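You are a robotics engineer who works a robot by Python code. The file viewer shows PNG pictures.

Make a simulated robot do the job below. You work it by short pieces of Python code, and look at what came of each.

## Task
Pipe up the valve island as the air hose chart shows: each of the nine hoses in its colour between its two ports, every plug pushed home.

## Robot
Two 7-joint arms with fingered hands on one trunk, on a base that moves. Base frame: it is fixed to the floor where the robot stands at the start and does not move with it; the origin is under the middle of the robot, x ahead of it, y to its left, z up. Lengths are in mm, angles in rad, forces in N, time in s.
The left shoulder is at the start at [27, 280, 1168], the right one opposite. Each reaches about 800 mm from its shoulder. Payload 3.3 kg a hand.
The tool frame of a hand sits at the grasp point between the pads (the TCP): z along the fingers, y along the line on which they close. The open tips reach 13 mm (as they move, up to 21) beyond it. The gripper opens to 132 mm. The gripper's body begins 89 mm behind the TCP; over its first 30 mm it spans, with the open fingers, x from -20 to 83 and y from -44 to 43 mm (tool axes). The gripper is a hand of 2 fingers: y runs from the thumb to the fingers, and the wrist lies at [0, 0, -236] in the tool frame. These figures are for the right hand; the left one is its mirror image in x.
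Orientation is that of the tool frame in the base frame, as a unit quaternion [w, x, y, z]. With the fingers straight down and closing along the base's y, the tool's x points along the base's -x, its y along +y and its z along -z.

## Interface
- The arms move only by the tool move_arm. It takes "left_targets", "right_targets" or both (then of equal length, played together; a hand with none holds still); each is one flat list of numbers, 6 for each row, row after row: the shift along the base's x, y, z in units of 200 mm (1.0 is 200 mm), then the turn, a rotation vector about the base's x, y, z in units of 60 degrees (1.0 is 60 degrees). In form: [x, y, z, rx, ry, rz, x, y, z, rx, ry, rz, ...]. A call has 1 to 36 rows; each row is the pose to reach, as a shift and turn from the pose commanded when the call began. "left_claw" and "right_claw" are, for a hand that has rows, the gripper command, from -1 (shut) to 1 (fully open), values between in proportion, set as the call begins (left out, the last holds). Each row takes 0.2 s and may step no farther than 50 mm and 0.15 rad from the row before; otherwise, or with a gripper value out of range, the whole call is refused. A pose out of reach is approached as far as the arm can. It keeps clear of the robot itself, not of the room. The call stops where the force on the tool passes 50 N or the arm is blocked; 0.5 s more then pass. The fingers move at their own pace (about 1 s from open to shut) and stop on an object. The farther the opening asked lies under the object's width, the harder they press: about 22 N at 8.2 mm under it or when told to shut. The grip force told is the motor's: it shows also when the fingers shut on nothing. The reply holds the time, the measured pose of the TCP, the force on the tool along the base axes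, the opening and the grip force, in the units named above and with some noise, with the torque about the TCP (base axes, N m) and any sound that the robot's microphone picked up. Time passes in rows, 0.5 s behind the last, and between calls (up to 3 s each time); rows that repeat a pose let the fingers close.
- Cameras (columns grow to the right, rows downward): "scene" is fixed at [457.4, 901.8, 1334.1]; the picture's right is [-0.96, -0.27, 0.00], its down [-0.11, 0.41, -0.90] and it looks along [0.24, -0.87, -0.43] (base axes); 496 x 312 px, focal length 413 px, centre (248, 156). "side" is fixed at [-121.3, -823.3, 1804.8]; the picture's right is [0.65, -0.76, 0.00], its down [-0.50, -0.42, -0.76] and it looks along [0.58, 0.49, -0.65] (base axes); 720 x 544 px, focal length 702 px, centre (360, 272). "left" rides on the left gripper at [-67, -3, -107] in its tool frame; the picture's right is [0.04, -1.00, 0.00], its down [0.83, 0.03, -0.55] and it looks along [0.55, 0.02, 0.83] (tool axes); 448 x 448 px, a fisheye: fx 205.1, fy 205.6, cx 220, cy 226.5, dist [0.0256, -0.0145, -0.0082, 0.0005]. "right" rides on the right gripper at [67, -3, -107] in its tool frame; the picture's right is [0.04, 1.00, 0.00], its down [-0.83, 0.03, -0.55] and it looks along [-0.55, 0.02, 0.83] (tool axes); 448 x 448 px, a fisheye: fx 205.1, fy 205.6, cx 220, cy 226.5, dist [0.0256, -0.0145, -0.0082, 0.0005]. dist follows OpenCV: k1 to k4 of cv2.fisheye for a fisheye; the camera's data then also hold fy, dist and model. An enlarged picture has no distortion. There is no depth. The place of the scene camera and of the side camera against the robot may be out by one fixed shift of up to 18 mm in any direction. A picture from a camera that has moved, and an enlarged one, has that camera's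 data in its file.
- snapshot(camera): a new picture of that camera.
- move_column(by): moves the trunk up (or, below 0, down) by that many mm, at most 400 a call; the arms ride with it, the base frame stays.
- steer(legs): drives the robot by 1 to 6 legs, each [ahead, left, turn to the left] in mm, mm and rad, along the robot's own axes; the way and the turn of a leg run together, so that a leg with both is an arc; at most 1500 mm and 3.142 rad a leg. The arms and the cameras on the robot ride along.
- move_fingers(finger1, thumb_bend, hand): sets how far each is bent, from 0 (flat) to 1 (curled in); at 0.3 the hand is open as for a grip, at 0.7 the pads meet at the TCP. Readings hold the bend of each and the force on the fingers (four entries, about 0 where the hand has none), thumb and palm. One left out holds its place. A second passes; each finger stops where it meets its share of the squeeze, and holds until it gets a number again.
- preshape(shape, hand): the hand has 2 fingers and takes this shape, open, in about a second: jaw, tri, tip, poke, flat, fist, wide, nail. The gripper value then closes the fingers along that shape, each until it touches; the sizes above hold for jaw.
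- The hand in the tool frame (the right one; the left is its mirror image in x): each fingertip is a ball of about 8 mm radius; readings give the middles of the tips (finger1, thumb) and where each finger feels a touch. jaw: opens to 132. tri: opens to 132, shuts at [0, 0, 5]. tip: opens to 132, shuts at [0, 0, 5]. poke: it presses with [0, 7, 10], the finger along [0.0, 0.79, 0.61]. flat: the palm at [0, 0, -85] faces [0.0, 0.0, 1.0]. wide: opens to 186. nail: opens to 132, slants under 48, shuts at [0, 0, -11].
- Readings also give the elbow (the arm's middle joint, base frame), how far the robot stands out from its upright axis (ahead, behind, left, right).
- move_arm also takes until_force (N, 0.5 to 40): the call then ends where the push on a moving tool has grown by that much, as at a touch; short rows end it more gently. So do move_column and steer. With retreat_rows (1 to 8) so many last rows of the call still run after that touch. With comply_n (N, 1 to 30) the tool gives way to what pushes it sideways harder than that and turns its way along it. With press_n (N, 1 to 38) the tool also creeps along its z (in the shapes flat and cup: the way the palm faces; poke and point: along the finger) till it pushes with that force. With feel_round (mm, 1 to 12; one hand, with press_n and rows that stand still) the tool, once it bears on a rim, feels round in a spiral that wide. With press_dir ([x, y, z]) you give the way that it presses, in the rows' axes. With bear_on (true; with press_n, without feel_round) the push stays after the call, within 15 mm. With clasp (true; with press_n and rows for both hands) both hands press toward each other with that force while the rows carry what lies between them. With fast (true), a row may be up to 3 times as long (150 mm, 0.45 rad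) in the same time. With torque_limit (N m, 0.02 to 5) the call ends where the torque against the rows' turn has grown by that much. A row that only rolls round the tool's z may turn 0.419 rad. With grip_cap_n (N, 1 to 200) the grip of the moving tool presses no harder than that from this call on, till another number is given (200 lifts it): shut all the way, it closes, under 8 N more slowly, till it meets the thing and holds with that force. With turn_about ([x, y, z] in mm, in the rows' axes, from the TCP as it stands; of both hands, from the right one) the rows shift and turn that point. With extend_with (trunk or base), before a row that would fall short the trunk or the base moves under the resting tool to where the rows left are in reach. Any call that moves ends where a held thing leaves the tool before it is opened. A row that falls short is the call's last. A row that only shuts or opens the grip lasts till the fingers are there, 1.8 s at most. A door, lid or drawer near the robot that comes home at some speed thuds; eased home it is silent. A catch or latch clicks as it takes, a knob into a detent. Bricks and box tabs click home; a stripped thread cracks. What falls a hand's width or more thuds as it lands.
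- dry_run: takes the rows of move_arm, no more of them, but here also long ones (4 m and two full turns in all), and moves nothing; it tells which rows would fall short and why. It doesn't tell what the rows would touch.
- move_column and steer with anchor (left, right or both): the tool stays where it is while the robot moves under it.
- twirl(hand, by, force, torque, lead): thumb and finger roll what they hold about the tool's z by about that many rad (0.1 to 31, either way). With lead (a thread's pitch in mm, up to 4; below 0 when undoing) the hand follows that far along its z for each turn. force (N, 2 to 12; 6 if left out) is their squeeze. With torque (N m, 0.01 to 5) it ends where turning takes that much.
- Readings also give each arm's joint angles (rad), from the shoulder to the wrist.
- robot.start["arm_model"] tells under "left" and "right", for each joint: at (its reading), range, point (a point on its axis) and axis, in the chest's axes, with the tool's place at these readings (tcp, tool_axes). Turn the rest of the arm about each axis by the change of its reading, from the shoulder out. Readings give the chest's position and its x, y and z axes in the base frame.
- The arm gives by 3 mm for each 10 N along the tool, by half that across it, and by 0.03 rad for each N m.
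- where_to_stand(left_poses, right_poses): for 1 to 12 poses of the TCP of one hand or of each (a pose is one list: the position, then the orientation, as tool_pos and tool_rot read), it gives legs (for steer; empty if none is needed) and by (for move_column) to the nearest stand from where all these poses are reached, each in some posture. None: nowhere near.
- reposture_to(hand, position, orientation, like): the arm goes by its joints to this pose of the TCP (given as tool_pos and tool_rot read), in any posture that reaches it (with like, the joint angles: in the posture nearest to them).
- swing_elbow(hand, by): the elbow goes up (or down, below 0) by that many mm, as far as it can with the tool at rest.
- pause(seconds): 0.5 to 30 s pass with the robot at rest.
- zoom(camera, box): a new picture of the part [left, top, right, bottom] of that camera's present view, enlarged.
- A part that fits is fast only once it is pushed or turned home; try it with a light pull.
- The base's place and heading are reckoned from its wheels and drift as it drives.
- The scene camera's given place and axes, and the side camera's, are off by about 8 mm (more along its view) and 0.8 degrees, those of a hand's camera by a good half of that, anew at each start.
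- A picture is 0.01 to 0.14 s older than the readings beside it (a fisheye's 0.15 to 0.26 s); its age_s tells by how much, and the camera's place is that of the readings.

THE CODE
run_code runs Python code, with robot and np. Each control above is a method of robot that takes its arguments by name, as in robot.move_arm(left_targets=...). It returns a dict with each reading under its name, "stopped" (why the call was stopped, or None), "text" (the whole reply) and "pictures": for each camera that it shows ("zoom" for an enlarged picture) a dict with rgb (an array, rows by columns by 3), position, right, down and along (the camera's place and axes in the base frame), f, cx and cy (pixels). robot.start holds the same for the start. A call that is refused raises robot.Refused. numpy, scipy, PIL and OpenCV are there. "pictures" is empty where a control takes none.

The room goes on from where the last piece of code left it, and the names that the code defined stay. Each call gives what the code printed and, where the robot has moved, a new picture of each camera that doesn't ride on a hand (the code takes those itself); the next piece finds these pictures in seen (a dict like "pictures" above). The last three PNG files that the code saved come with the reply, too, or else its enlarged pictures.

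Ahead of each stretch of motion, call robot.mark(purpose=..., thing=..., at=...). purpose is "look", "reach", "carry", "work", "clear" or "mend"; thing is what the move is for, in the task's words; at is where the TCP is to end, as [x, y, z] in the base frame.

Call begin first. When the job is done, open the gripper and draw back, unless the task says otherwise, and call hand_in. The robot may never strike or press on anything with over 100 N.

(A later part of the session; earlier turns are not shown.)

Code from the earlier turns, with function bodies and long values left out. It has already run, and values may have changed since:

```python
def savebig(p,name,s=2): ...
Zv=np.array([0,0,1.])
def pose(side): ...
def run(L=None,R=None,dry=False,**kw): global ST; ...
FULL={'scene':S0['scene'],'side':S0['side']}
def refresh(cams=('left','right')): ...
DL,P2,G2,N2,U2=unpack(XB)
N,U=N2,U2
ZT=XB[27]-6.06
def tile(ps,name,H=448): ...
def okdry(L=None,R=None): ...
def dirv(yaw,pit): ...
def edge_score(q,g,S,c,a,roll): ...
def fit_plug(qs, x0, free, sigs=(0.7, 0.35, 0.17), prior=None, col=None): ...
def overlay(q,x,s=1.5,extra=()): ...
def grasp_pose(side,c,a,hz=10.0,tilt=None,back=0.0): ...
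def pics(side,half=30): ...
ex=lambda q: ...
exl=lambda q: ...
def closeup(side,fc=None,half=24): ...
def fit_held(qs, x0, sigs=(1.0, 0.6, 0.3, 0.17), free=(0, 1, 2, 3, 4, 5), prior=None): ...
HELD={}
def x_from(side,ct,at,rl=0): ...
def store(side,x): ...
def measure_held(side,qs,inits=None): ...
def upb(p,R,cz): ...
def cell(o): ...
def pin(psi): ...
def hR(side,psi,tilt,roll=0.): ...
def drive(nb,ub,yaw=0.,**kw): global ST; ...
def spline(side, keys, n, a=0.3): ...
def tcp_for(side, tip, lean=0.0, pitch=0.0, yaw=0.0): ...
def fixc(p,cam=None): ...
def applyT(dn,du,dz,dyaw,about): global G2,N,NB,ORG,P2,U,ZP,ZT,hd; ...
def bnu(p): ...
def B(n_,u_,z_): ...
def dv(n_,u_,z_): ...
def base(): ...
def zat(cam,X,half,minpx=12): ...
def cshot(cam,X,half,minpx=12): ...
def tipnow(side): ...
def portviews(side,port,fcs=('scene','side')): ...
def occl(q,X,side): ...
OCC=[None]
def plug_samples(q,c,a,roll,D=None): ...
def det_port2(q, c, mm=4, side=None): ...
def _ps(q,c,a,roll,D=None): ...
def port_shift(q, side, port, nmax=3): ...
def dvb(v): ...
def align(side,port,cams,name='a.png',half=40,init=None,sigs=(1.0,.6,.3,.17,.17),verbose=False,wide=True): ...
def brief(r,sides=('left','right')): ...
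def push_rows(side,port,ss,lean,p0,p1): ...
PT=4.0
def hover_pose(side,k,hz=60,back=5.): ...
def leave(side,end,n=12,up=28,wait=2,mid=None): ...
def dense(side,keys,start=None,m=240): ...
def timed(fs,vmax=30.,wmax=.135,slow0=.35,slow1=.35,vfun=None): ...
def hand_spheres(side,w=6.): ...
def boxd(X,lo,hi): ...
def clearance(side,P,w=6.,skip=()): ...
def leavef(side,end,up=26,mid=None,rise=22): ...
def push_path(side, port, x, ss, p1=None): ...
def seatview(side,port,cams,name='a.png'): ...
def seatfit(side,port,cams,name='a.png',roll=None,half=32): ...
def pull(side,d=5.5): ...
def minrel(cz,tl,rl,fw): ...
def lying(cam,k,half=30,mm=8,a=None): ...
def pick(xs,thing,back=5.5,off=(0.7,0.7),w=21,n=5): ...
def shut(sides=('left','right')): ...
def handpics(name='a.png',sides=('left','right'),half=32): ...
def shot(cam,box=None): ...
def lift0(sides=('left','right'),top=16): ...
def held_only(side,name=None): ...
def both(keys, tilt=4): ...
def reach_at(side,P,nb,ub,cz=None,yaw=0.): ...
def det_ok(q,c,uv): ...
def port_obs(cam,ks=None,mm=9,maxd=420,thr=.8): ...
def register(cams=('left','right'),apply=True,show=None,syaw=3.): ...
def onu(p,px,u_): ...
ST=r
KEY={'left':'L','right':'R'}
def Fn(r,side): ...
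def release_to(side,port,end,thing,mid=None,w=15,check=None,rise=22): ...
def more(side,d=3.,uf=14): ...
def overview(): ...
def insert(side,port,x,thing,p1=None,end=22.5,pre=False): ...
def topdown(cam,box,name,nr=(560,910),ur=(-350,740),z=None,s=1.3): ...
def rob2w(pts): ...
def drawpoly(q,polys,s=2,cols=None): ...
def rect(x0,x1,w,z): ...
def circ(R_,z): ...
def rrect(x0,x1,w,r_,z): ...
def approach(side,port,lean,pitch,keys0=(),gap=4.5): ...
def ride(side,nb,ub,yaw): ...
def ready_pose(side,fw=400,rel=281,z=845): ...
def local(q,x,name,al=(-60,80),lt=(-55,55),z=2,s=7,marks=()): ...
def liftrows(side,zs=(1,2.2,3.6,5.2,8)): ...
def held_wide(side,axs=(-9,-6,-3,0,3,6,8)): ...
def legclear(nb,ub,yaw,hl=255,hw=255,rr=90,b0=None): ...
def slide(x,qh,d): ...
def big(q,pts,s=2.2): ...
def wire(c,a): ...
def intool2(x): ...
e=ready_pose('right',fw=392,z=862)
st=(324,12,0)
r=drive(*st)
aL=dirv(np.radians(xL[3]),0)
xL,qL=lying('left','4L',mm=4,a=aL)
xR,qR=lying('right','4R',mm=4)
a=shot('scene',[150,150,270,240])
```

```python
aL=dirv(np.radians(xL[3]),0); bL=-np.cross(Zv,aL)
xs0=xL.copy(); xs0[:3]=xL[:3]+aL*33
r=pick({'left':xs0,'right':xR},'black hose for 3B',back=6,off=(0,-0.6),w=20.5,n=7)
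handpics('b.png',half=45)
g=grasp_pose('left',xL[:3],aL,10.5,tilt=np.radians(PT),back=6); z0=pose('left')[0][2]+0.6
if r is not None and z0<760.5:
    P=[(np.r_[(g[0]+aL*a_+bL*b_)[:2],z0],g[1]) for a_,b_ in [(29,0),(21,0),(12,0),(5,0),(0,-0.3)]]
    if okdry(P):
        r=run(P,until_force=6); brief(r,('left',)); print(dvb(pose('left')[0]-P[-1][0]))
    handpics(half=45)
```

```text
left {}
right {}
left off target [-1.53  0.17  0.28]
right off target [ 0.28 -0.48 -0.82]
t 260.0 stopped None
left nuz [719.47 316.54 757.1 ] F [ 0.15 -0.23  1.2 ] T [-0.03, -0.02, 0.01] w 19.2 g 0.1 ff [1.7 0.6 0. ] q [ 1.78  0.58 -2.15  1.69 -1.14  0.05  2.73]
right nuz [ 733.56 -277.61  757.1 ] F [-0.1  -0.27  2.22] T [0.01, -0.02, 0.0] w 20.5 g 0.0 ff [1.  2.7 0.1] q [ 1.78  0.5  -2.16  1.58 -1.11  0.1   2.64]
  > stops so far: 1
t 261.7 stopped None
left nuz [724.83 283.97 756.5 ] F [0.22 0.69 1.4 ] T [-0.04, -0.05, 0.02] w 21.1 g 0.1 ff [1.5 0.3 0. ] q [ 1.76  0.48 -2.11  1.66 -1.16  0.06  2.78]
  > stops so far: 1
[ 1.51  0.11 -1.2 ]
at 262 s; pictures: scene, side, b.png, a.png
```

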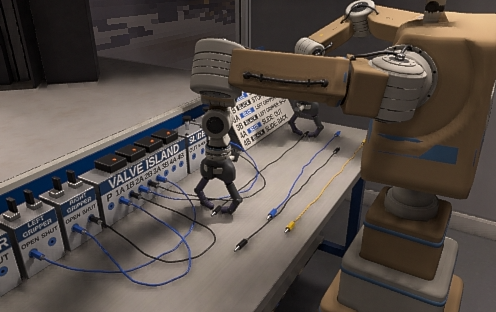

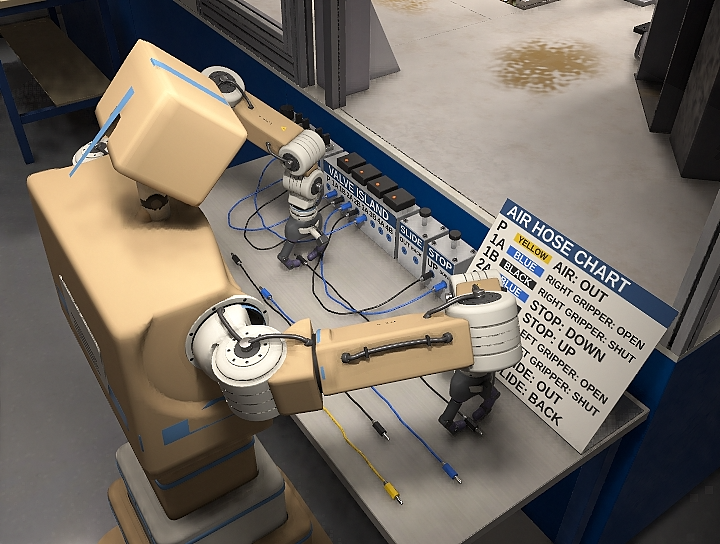

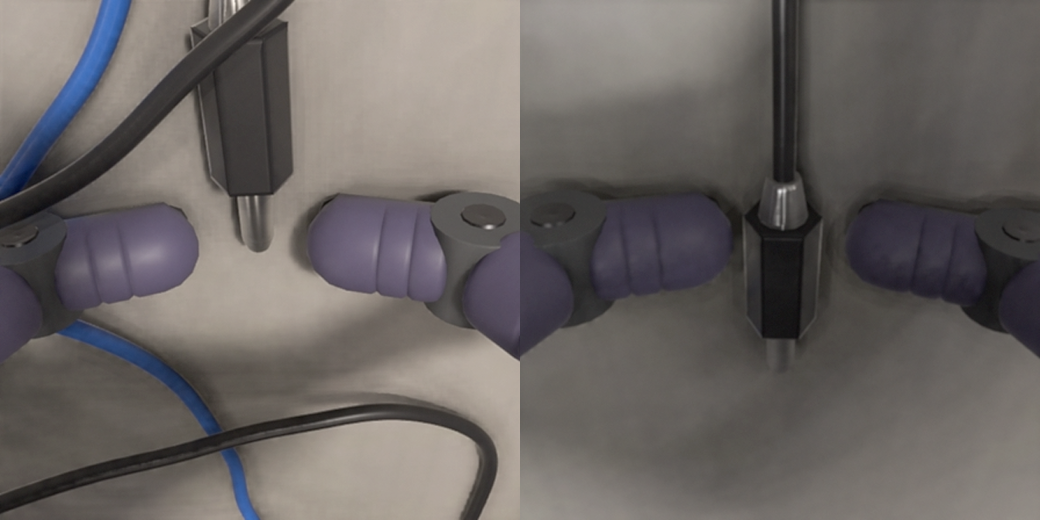

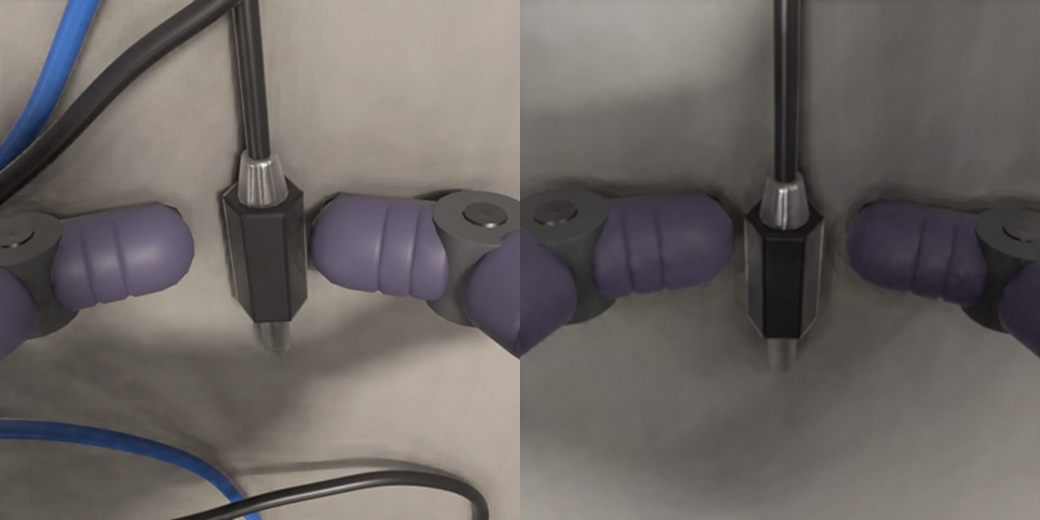

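```python
def between(side,x):
    OCC[0]=side; q=zat(side,x[:3],34)
    res_=[fit_plug([q],x+np.r_[dv(dn,du,0),0,0,0],[0,1,3]) for dn in (-1.5,0,1.5) for du in (-2,0,2)]; y,sc=max(res_,key=lambda o:o[1]); OCC[0]=None
    p0,R0=pose(side); ct=R0.T@(y[:3]-p0); tips=np.array(ST[side+'_fingertips']); print(side,'in tool',ct,'tips mid',tips.mean(0),'rel yaw',round(np.degrees(np.arcsin((R0.T@dirv(np.radians(y[3]),0))[1])),1),round(sc,2)); return y,ct
refresh(); yL,cL=between('left',xL); yR,cR=between('right',xR)
Ps={}
for s,ct,sg in (('left',cL,1),('right',cR,-1)):
    p0,R0=pose(s); d=R0@np.array([ct[0]-sg*7.0,ct[1]+0.3,0]); d[2]=0; print(s,dvb(d))
    Ps[KEY[s]]=[(p0+d*k+Zv*.4,R0) for k in (.6,1)]
r=run(**Ps); handpics('b.png')
```

```text
left in tool [  0.35  -1.77 -11.69] tips mid [ -0.45  -0.1  -10.95] rel yaw -1.7 0.44
right in tool [ -6.25  -0.99 -10.58] tips mid [  0.25  -0.75 -10.8 ] rel yaw 0.6 0.47
left [-1.15 -6.69  0.  ]
right [-0.68  0.76  0.  ]
at 263 s; pictures: scene, side, b.png
```

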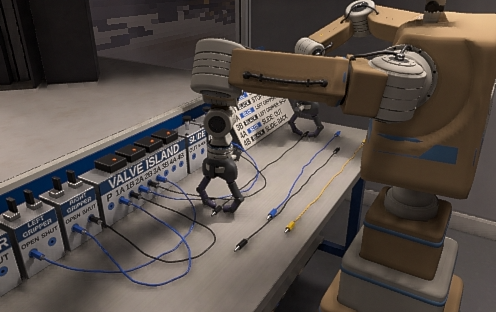

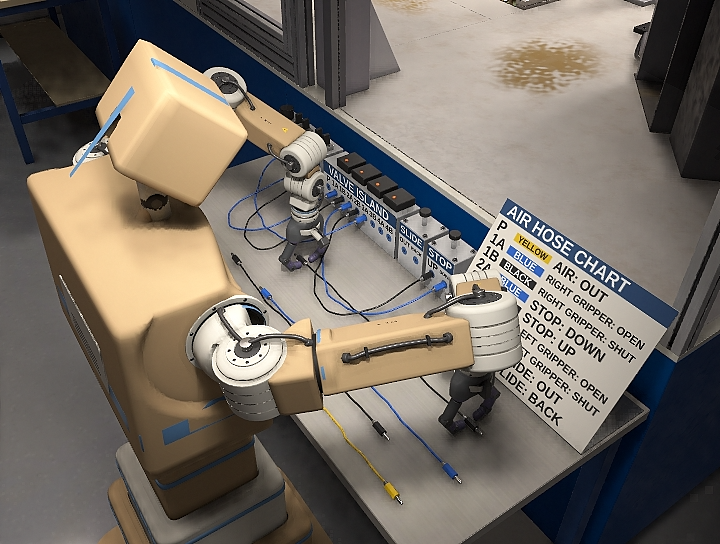

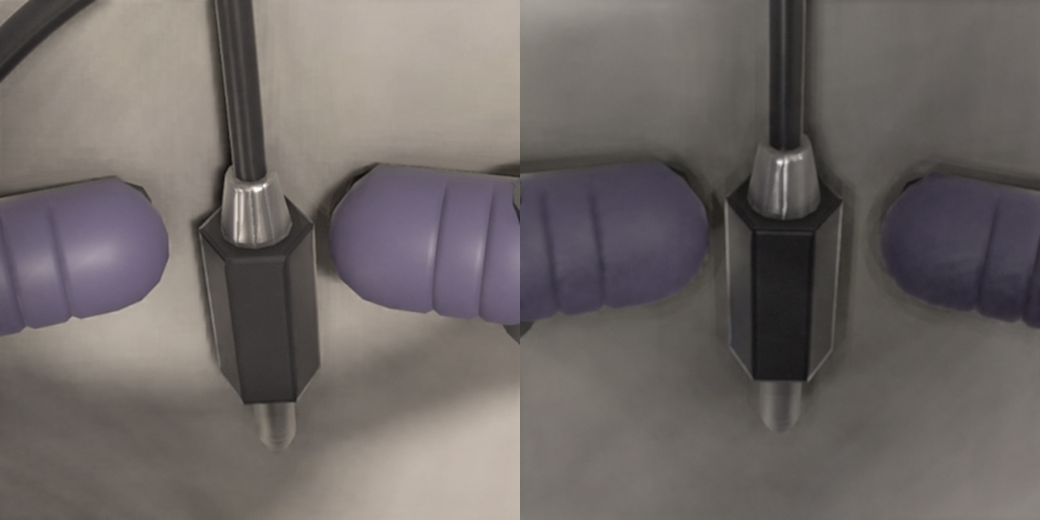

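```python
Ps={}
for s,dt in (('left',[2.8,-0.9,0]),('right',[0,-1.5,0])):
    p0,R0=pose(s); d=R0@np.array(dt); d[2]=0; Ps[KEY[s]]=[(p0+d*k,R0) for k in (.7,1)]
r=run(**Ps,press_n=2,press_dir=[0,0,-1]); handpics('b.png')
r=shut()
ims=[held_only(s) for s in ('left','right')]; tile(ims,'a.png',520)
```

```text
t 265.6 stopped None
left nuz [723.07 279.53 758.1 ] F [-0.34  0.53  4.25] T [-0.02, -0.02, 0.02] w 7.0 g 21.7 ff [19.2 18.7  0. ] q [ 1.76  0.48 -2.1   1.67 -1.16  0.05  2.8 ]
right nuz [ 731.02 -277.81  757.9 ] F [-0.47  0.49  4.3 ] T [0.02, 0.0, 0.04] w 7.9 g 22.2 ff [18.2 17.9  0. ] q [ 1.78  0.5  -2.16  1.59 -1.11  0.09  2.64]
  > stops so far: 1
score 0.44 left in tool: centre [ 9.42 -0.1  -8.51] ahead 9.4 rel tilt 2.1 rel yaw -1.2 roll 1.9 tip [38.39 -0.7  -7.43]
score 0.46 right in tool: centre [-6.29 -0.97 -9.02] ahead 6.3 rel tilt 1.8 rel yaw -0.7 roll 1.7 tip [-35.27  -1.32  -8.12]
at 266 s; pictures: scene, side, b.png, a.png
```

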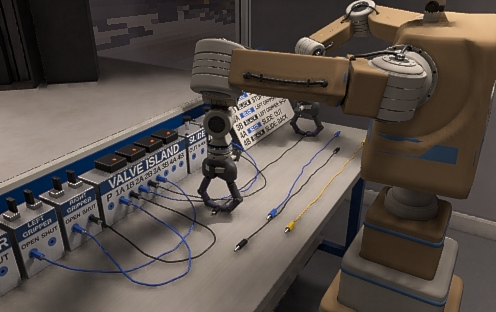

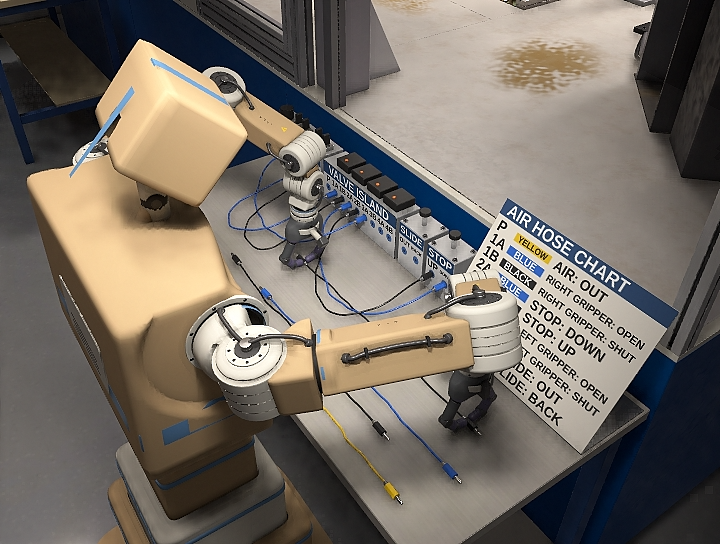

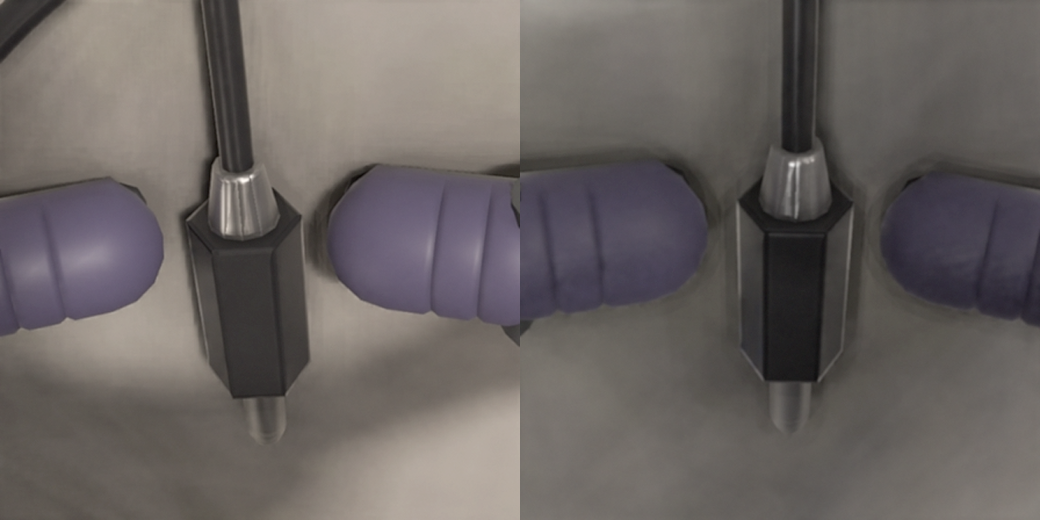

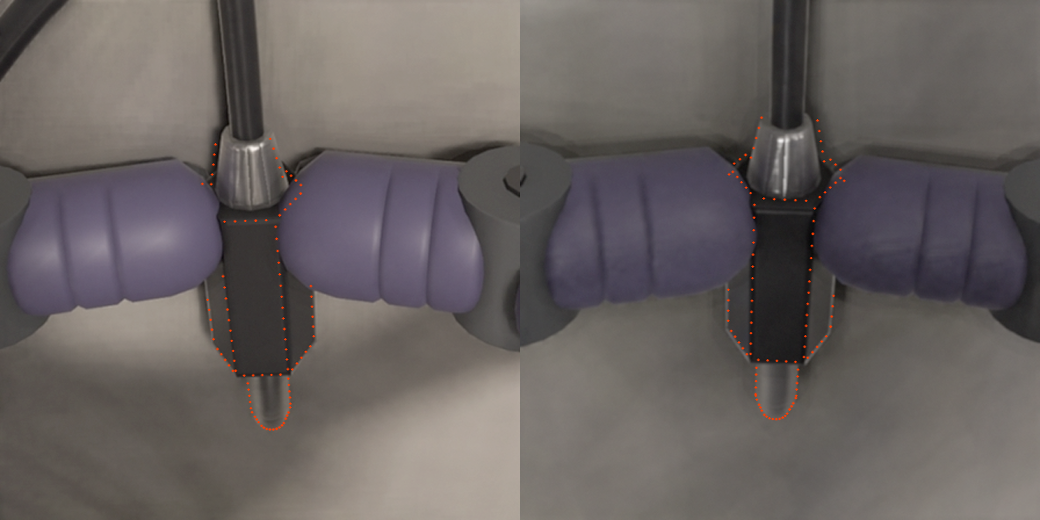

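```python
def liftrows(side,zs=(1,2.2,3.6,5.2,8)):
    p0,R0=pose(side); return [(p0+Zv*z+U*z/4*(-1 if side=='left' else 1)-N*max(0,z-3)*.6,R0) for z in zs]
def carry(ks,vmax=28):
    l0,r0=liftrows('left'),liftrows('right')
    fL=dense('left',[(t,B(n_,c_+S_/2,z_),hR('left',ps,4)) for t,n_,c_,S_,z_,ps in ks],start=l0[-1])
    fR=dense('right',[(t,B(n_,c_-S_/2,z_),hR('right',-ps,4)) for t,n_,c_,S_,z_,ps in ks],start=r0[-1])
    PL,PR=timed([fL,fR],vmax=vmax,slow0=.25,slow1=.35); PL=l0+PL; PR=r0+PR
    print(len(PL),[round(float(np.linalg.norm(a[0]-b[0]))) for a,b in zip(PL,PR)]); return PL,PR
PL,PR=carry([(.2,692,2,543,779,85),(.42,652,5,530,805,76),(.66,622,10,502,858,62),(1,645,17,420,950,40)])
if okdry(PL,PR):
    robot.mark(purpose='carry',thing='black hose for 3B',at=[float(v) for v in PL[-1][0]])
    r=run(PL,PR); brief(r)
    ims=[held_only(s) for s in ('left','right')]; tile(ims,'a.png',420)
    tile([FULL['left'],FULL['right']],'b.png',600)
```

```text
17 [557, 556, 556, 555, 553, 551, 547, 541, 535, 526, 516, 504, 487, 467, 446, 430, 420]
t 269.6 stopped None
left nuz [642.54 227.67 949.4 ] F [ 0.58  0.89 -0.8 ] T [-0.02, 0.06, 0.01] w 5.7 g 21.7 ff [20.1 19.9  0. ] q [ 2.36  0.48 -1.96  2.19 -1.23  0.47  2.38]
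right nuz [ 645.11 -193.7   949.4 ] F [ 0.2  -0.36 -0.9 ] T [-0.04, 0.0, -0.03] w 6.9 g 22.1 ff [17.3 17.4  0. ] q [ 2.33  0.46 -1.93  2.16 -1.25  0.46  2.34]
  > stops so far: 1
score 0.61 left in tool: centre [ 8.47 -0.03 -9.03] ahead 8.5 rel tilt 0.6 rel yaw -0.0 roll 5.0 tip [37.47 -0.05 -8.71]
score 0.56 right in tool: centre [-7.9  -1.07 -7.9 ] ahead 7.9 rel tilt 2.4 rel yaw -0.4 roll -2.9 tip [-36.87  -1.3   -6.68]
at 270 s; pictures: scene, side, a.png, b.png
```

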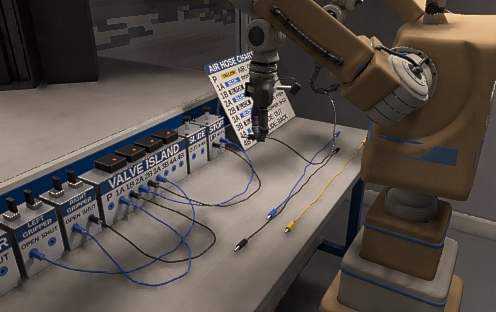

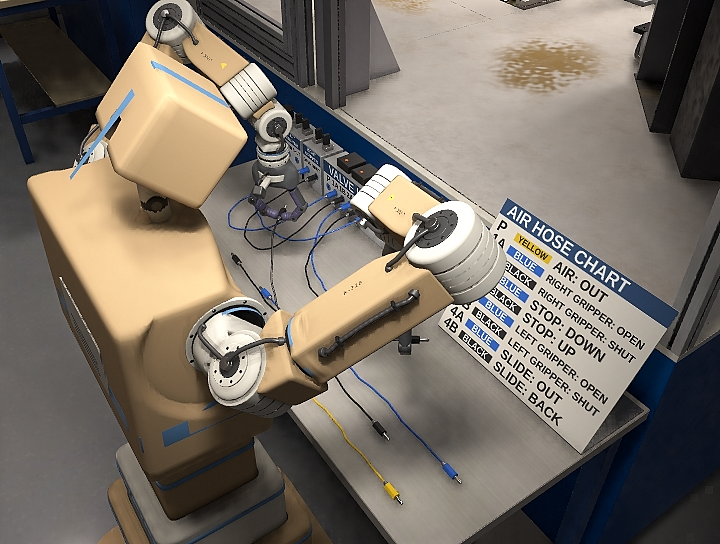

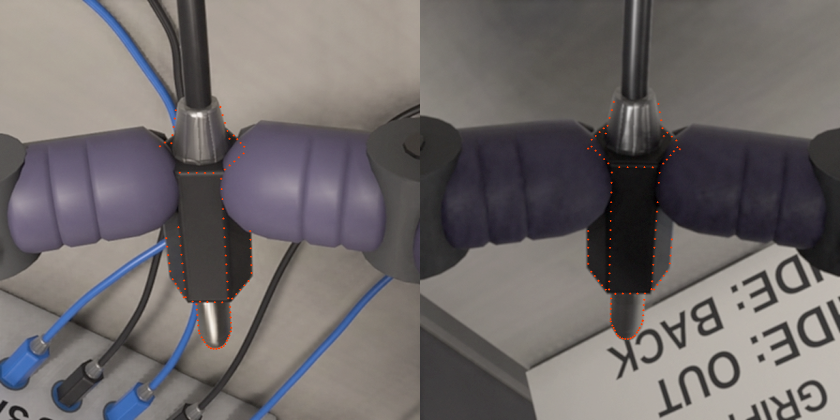

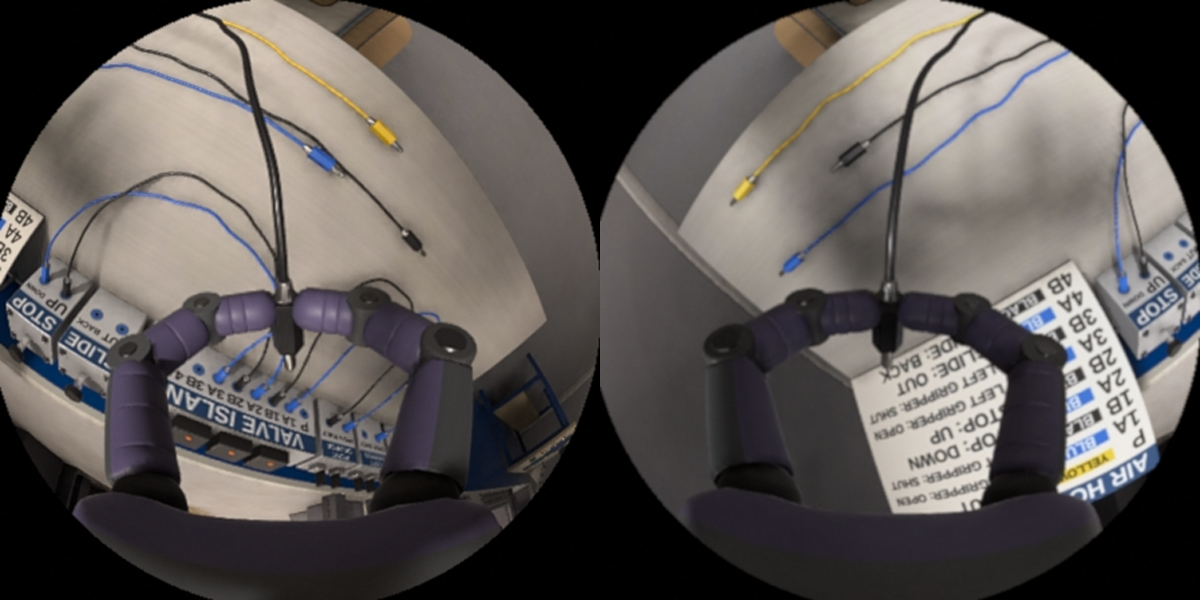

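```python
for ub in (350,370,390,405):
    print(ub,[reach_at('left',tcp_for('left',P2['LGs']+N*s,-5,2.5),348,ub) for s in (-5,22)],[reach_at('right',tcp_for('right',P2['3B']+N*s,-13,3),348,ub) for s in (-5,22)],legclear(348,ub,0))
for l in (-2,-3,-4,-5,-6,-8): print(l,clearance('left',[tcp_for('left',P2['LGs']+N*16.5,l,2.5)],6),clearance('left',[tcp_for('left',P2['LGs']+N*16.5,l,2.5)],16))
HELD['right']=(np.array([-7.2,-.9,-8.4]),np.array([-1,-.005,.012]),HELD['right'][2])
for l in (-11,-13,-15): print(l,clearance('right',[tcp_for('right',P2['3B']+N*16.5,l,3)],7),clearance('right',[tcp_for('right',P2['3B']+N*16.5,l,3)],15))
```

```text
350 [(0.0, 0.21, 1.01), (0.0, 0.2, 0.63)] [(0.0, 0.35, 0.93), (0.0, 0.3, 0.6)] (np.float64(77.7), np.float64(22.0))
370 [(0.0, 0.21, 0.98), (0.0, 0.21, 0.6)] [(0.0, 0.35, 0.99), (0.0, 0.36, 0.66)] (np.float64(57.8), np.float64(22.0))
390 [(0.0, 0.21, 0.95), (0.0, 0.22, 0.56)] [(0.0, 0.35, 1.04), (0.0, 0.34, 0.72)] (np.float64(37.9), np.float64(22.0))
405 [(0.0, 0.21, 0.92), (0.0, 0.24, 0.53)] [(0.0, 0.35, 1.07), (0.0, 0.34, 0.76)] (np.float64(23.0), np.float64(22.0))
-2 {'box': (6.8, 0), 'knob': (22.3, 0), 'plug': (-2.4, 0)} {'box': (6.8, 0), 'knob': (22.3, 0), 'plug': (-3.9, 0)}
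-3 {'box': (6.3, 0), 'knob': (22.3, 0), 'plug': (-1.7, 0)} {'box': (6.3, 0), 'knob': (22.3, 0), 'plug': (-3.2, 0)}
-4 {'box': (5.9, 0), 'knob': (22.3, 0), 'plug': (-1.1, 0)} {'box': (5.9, 0), 'knob': (22.3, 0), 'plug': (-2.5, 0)}
-5 {'box': (5.4, 0), 'knob': (22.2, 0), 'plug': (-0.4, 0)} {'box': (5.4, 0), 'knob': (22.2, 0), 'plug': (-1.7, 0)}
-6 {'box': (5.0, 0), 'knob': (22.2, 0), 'plug': (0.2, 0)} {'box': (5.0, 0), 'knob': (22.2, 0), 'plug': (-1.0, 0)}
-8 {'box': (4.1, 0), 'knob': (22.1, 0), 'plug': (1.5, 0)} {'box': (4.1, 0), 'knob': (22.1, 0), 'plug': (0.4, 0)}
-11 {'box': (2.5, 0), 'valve': (13.4, 0), 'knob': (21.4, 0), 'plug': (0.9, 0)} {'box': (2.5, 0), 'valve': (13.4, 0), 'knob': (21.4, 0), 'plug': (-0.6, 0)}
-13 {'box': (1.7, 0), 'valve': (13.3, 0), 'knob': (21.3, 0), 'plug': (1.7, 0)} {'box': (1.7, 0), 'valve': (13.3, 0), 'knob': (21.3, 0), 'plug': (0.4, 0)}
-15 {'box': (1.1, 0), 'valve': (13.2, 0), 'knob': (21.2, 0), 'plug': (2.6, 0)} {'box': (1.1, 0), 'valve': (13.2, 0), 'knob': (21.2, 0), 'plug': (1.4, 0)}
at 270 s; pictures: none, as the robot has not moved
```

```python
for l in (-8,-9,-10,-12): print(l,clearance('left',[tcp_for('left',P2['LGs']+N*16.5,l,2.5)],6,skip=['LGo']),clearance('left',[tcp_for('left',P2['LGs']+N*16.5,l,2.5)],15,skip=['RGo']),[reach_at('left',tcp_for('left',P2['LGs']+N*s,l,2.5),352,365) for s in (-5,22)])
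robot.mark(purpose='carry',thing='black hose for 3B',at=[float(v) for v in ride('left',351,365,0)])
r=drive(351,365,0); brief(r,()); print(base())
ob=register(show='a.png'); print(base())
ims=[held_only(s) for s in ('left','right')]; tile(ims,'b.png',420)
```

```text
-8 {'box': (4.1, 0), 'knob': (22.1, 0), 'plug': (4.9, 0)} {'box': (4.1, 0), 'knob': (22.1, 0), 'plug': (0.5, 0)} [(0.0, 0.2, 1.0), (0.0, 0.18, 0.62)]
-9 {'box': (3.6, 0), 'knob': (22.1, 0), 'plug': (4.2, 0)} {'box': (3.6, 0), 'knob': (22.1, 0), 'plug': (1.2, 0)} [(0.0, 0.19, 0.99), (0.0, 0.18, 0.6)]
-10 {'box': (3.2, 0), 'knob': (22.1, 0), 'plug': (3.5, 0)} {'box': (3.2, 0), 'knob': (22.1, 0), 'plug': (1.9, 0)} [(0.0, 0.19, 0.98), (0.0, 0.17, 0.58)]
-12 {'box': (2.4, 0), 'knob': (22.0, 0), 'plug': (2.3, 0)} {'box': (2.4, 0), 'knob': (22.0, 0), 'plug': (3.3, 0)} [(0.0, 0.17, 0.95), (0.0, 0.17, 0.54)]
t 273.1 stopped None
  > stops so far: 1
(np.float64(352.6), np.float64(362.5), np.float64(-0.67))
register [('l', 'AIR'), ('l', 'LGs'), ('l', 'P'), ('r', '4A'), ('r', '4B'), ('r', 'SLb')] dn du dz [-0.41  2.52  0.03] yaw deg -0.01 rms 0.25
(np.float64(353.1), np.float64(359.9), np.float64(-0.65))
score 0.48 left in tool: centre [ 8.16  0.22 -8.6 ] ahead 8.2 rel tilt -3.3 rel yaw -1.0 roll -0.2 tip [ 37.11  -0.3  -10.26]
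score 0.56 right in tool: centre [-6.98 -1.23 -9.09] ahead 7.0 rel tilt 3.2 rel yaw -0.3 roll -1.0 tip [-35.93  -1.38  -7.46]
at 273 s; pictures: scene, side, a.png, b.png
```

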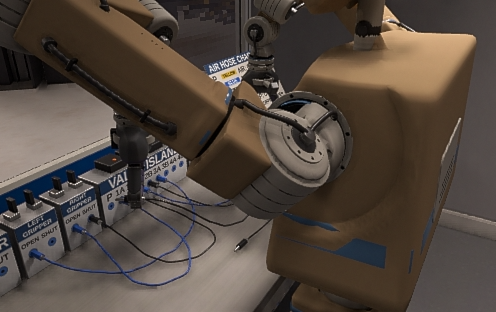

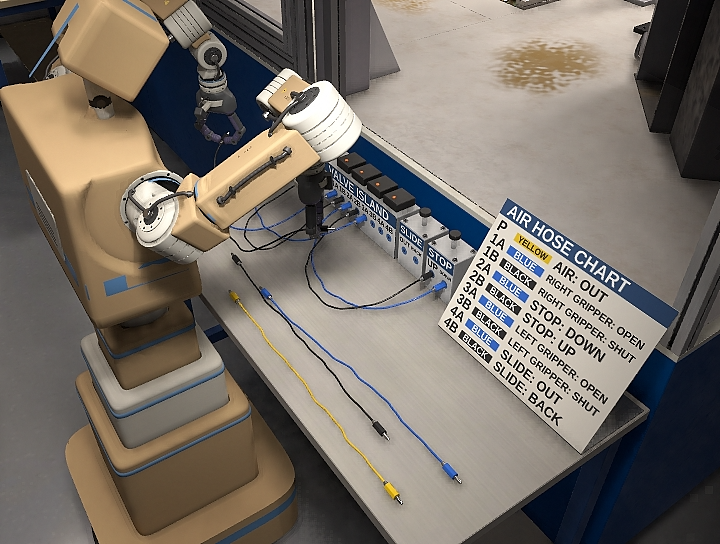

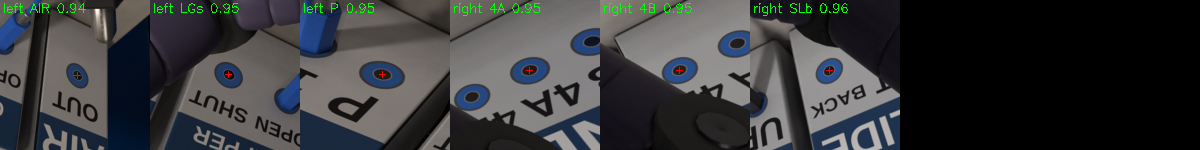

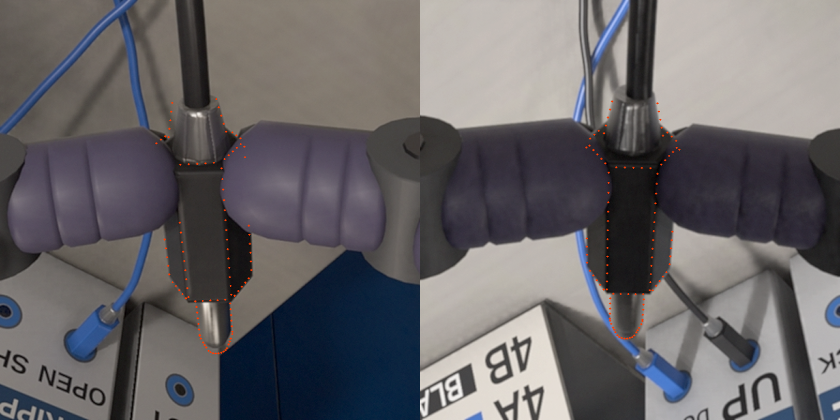

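```python
def nrm(v): v=np.array(v,float); return v/np.linalg.norm(v)
HELD['left']=(np.array([8.7,0,-8.5]),nrm([1,-.005,.01]),2.)
HELD['right']=(np.array([-7.3,-1.0,-8.4]),nrm([-1,-.005,.018]),0.)
fL,gL=approach('left','LGs',-9.5,2.5,gap=5); fR,gR=approach('right','3B',-13,3,gap=5)
PL,PR=timed([fL,fR],vmax=28,slow1=.2); print(len(PL),clearance('left',PL),clearance('right',PR))
if okdry(PL+[tcp_for('left',P2['LGs']+N*22,-9.5,2.5)],PR+[tcp_for('right',P2['3B']+N*22,-13,3)]):
    robot.mark(purpose='carry',thing='black hose plugs to LEFT GRIPPER SHUT and 3B',at=[float(v) for v in gL[0]])
    r=run(PL,PR); brief(r)
    x,qs=align('left','LGs',['left','scene'],'a.png',half=36)
```

```text
12 {'box': (24.2, 11), 'plug': (8.5, 11)} {'box': (23.2, 11), 'plug': (8.3, 11)}
t 276.5 stopped None
left nuz [862.91 614.13 802.  ] F [-0.18 -1.19 -0.7 ] T [0.0, -0.02, -0.02] w 4.3 g 22.1 ff [20.7 20.4  0. ] q [ 1.86  0.17 -2.27  1.16 -1.16  0.33  1.  ]
right nuz [864.63 267.41 801.3 ] F [0.39 0.84 0.3 ] T [-0.02, -0.02, -0.02] w 7.0 g 22.3 ff [18.1 18.1  0. ] q [ 1.82  0.05 -2.21  1.11 -0.81  0.47  1.21]
  > stops so far: 1
[('left', [('LGs', [0.85, -1.41], 0.65)]), ('scene', [('LGs', [0.33, 0.21], 0.57)])]
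    0.545 tip-port [-2.87  0.01  0.33] yaw -0.3 pitch 3.1
    0.545 tip-port [-2.85  0.01  0.29] yaw -0.3 pitch 3.0
    0.545 tip-port [-2.87  0.    0.33] yaw -0.3 pitch 3.1
left in tool: centre [10.14  0.98 -8.46] ahead 10.1 rel tilt -0.0 rel yaw 0.1 roll 4.4 tip [39.14  1.04 -8.46]
at 277 s; pictures: scene, side, a.png
```

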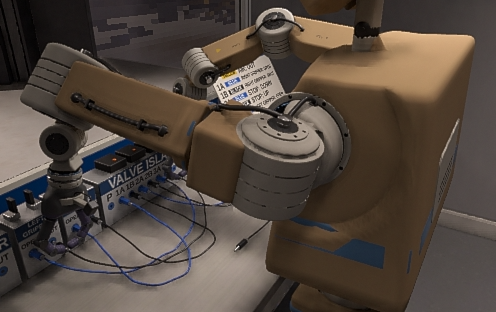

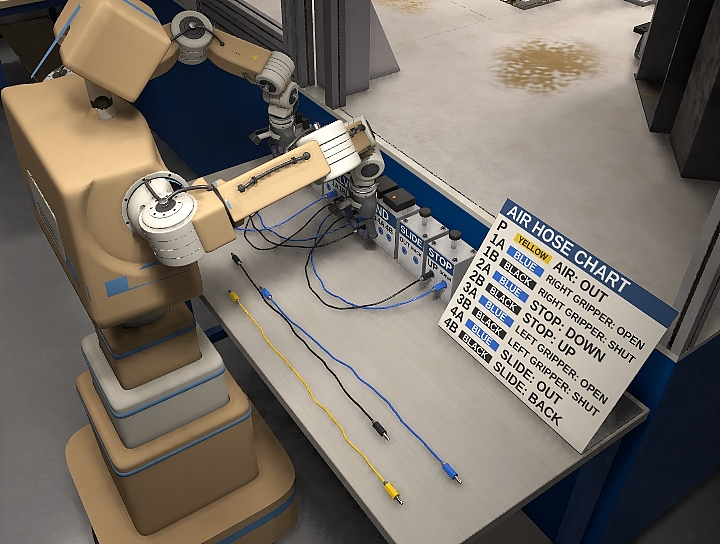

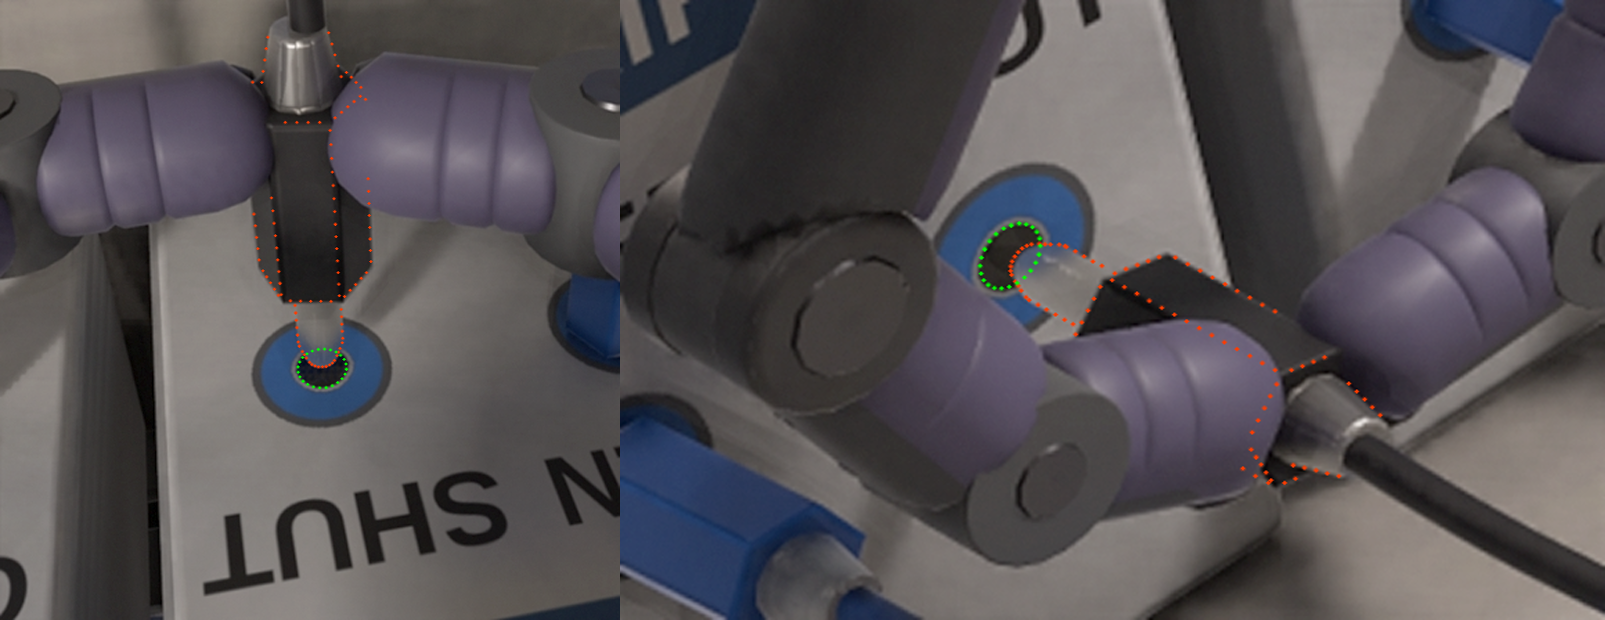

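```python
r=insert('left','LGs',x,'black hose plug into LEFT GRIPPER SHUT',pre=False); print(r.get('snap'),r.get('pull'))
seatview('left','LGs',['left','scene'])
```

```text
{'box': (5.7, 1), 'knob': (23.5, 1), 'plug': (3.9, 1)}
t 277.5 stopped None
left nuz [870.25 612.46 800.9 ] F [ 0.  0. -1.] T [0.01, 0.03, -0.02] w 4.2 g 22.0 ff [20.9 20.2  0. ] q [ 1.85  0.14 -2.29  1.09 -1.16  0.36  0.97]
  > stops so far: 1
t 279.0 stopped None
left nuz [883.54 612.48 802.5 ] F [-16.4    0.66   0.1 ] T [-0.04, -0.09, -0.01] w 4.2 g 21.7 ff [20.9 20.7  0.1] q [ 1.79  0.08 -2.28  0.9  -1.21  0.41  0.86]
  > heard: snap
  > stops so far: 1
t 279.9 stopped None
left nuz [882.35 612.66 803.3 ] F [ 6.43  0.16 -0.94] T [0.0, 0.08, -0.01] w 4.1 g 22.3 ff [20.9 20.7  0. ] q [ 1.81  0.12 -2.25  0.97 -1.21  0.36  0.89]
  > stops so far: 1
True 6.430290977328862
at 280 s; pictures: scene, side, a.png
```

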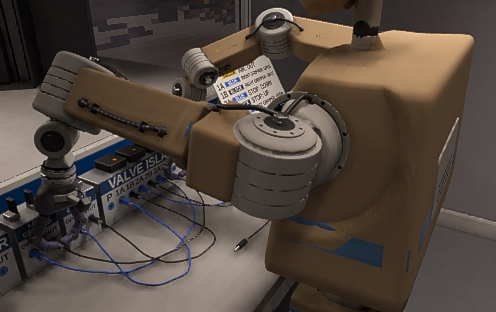

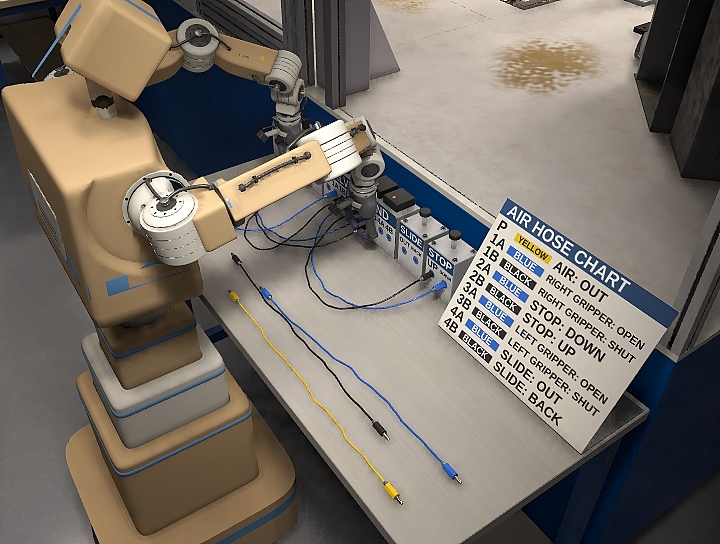

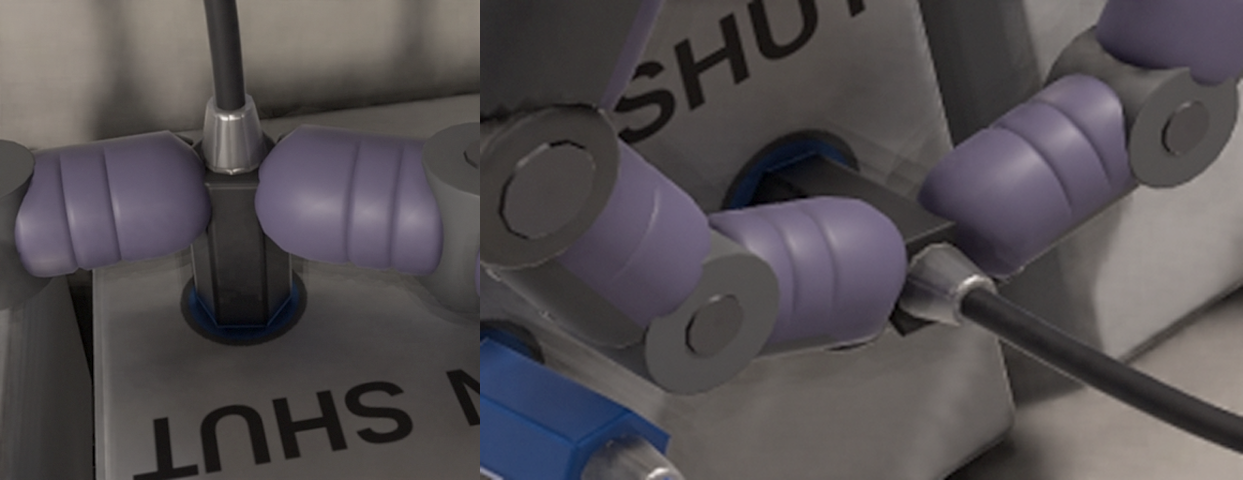

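```python
r=release_to('left','LGs',ready_pose('left',fw=385,rel=290,z=852),'black hose plug in LEFT GRIPPER SHUT',w=15)
x,qs=align('right','3B',['right','side','scene'],'a.png',half=36)
```

```text
17 {'box': (6.1, 0), 'knob': (24.0, 0), 'plug': (2.1, 0)}
t 286.2 stopped None
left nuz [738.45 645.23 850.7 ] F [0.22 0.69 0.3 ] T [-0.02, -0.01, -0.01] w 13.2 g 0.0 ff [0.1 0.1 0.1] q [ 2.03  0.62 -2.06  1.93 -1.29  0.21  2.82]
  > stops so far: 1
[('right', [('3B', [-0.74, -1.12], 0.59)]), ('side', [('4A', [0.14, 0.19], 0.68)]), ('scene', [])]
    0.314 tip-port [-3.49  1.34  0.27] yaw -4.3 pitch 5.4
    0.314 tip-port [-3.31  1.38  1.48] yaw -3.6 pitch 7.8
    0.311 tip-port [-3.46  1.09  1.46] yaw -3.6 pitch 7.5
right in tool: centre [-9.29  1.29 -6.56] ahead 9.3 rel tilt -2.1 rel yaw -4.0 roll 6.4 tip [-38.2   -0.74  -7.65]
at 286 s; pictures: scene, side, a.png
```

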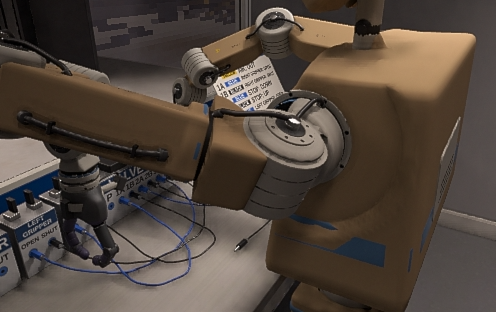

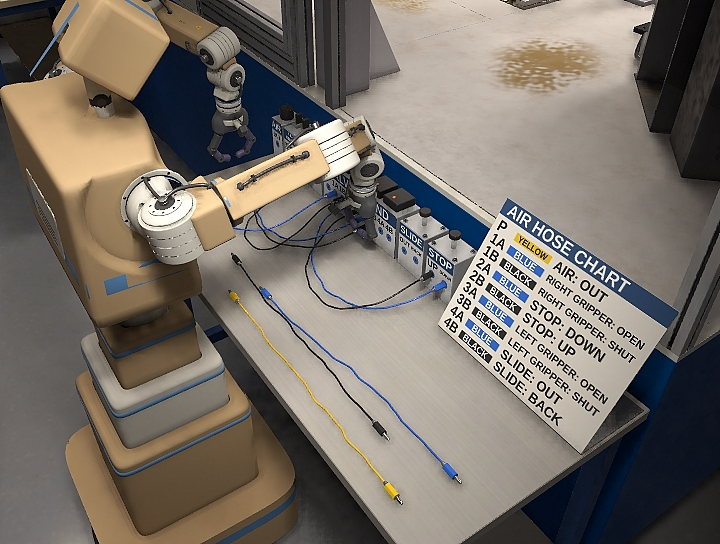

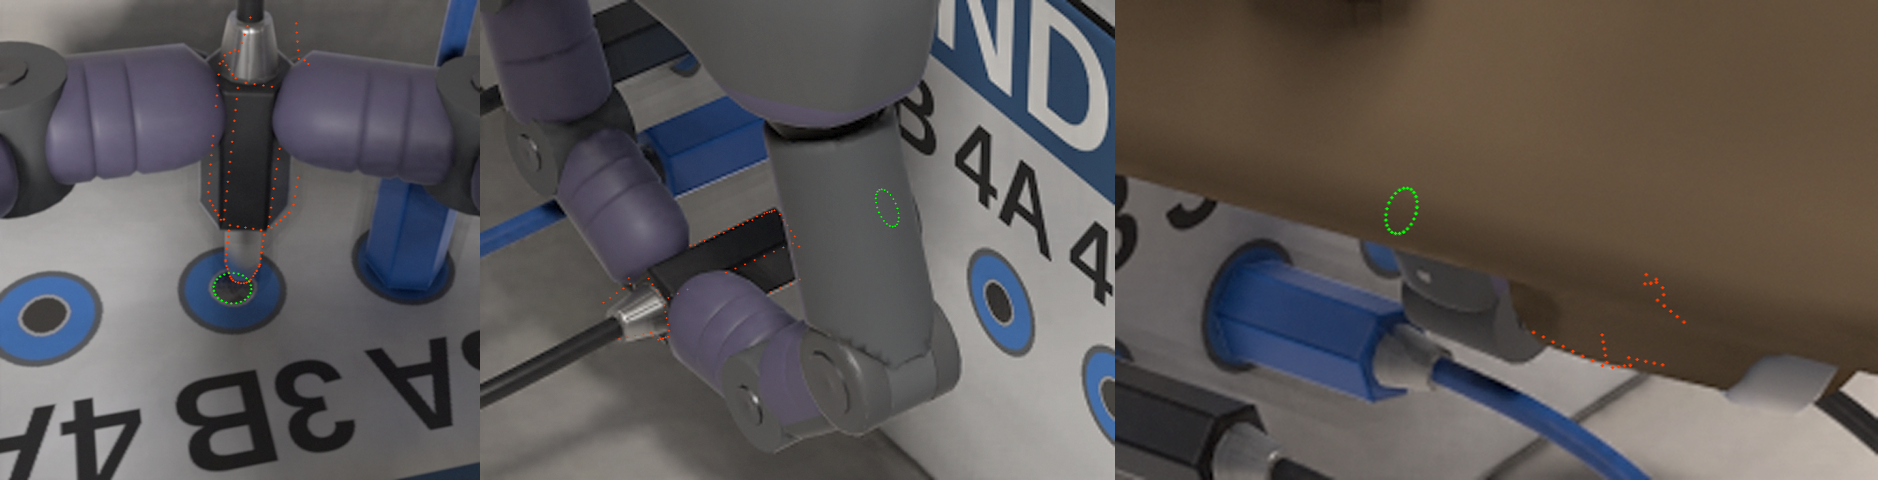

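```python
HELD['right']=(np.array([-7.3,-1.0,-8.4]),nrm([-1,-.005,.018]),0.)
x,qs=align('right','3B',['right','side'],'a.png',half=36,verbose=True)
```

```text
[('right', [('3B', [-0.74, -1.12], 0.59)]), ('side', [('4A', [0.15, 0.2], 0.68)])]
    0.548 tip-port [-4.75  1.32  0.9 ] yaw 0.3 pitch 3.0
    0.53 tip-port [-5.27  1.2   1.14] yaw 0.1 pitch 3.2
    0.53 tip-port [-5.29  1.21  1.16] yaw 0.1 pitch 3.2
    0.502 tip-port [-4.74  1.3   0.86] yaw 0.3 pitch 3.0
    0.502 tip-port [-4.73  1.29  0.87] yaw 0.2 pitch 3.0
    0.501 tip-port [-4.74  1.31  0.86] yaw 0.3 pitch 3.0
    0.499 tip-port [-4.87  1.37  0.89] yaw 0.7 pitch 3.1
right in tool: centre [-8.   -0.52 -9.  ] ahead 8.0 rel tilt 1.3 rel yaw -0.1 roll 4.0 tip [-36.99  -0.59  -8.36]
at 286 s; pictures: a.png
```

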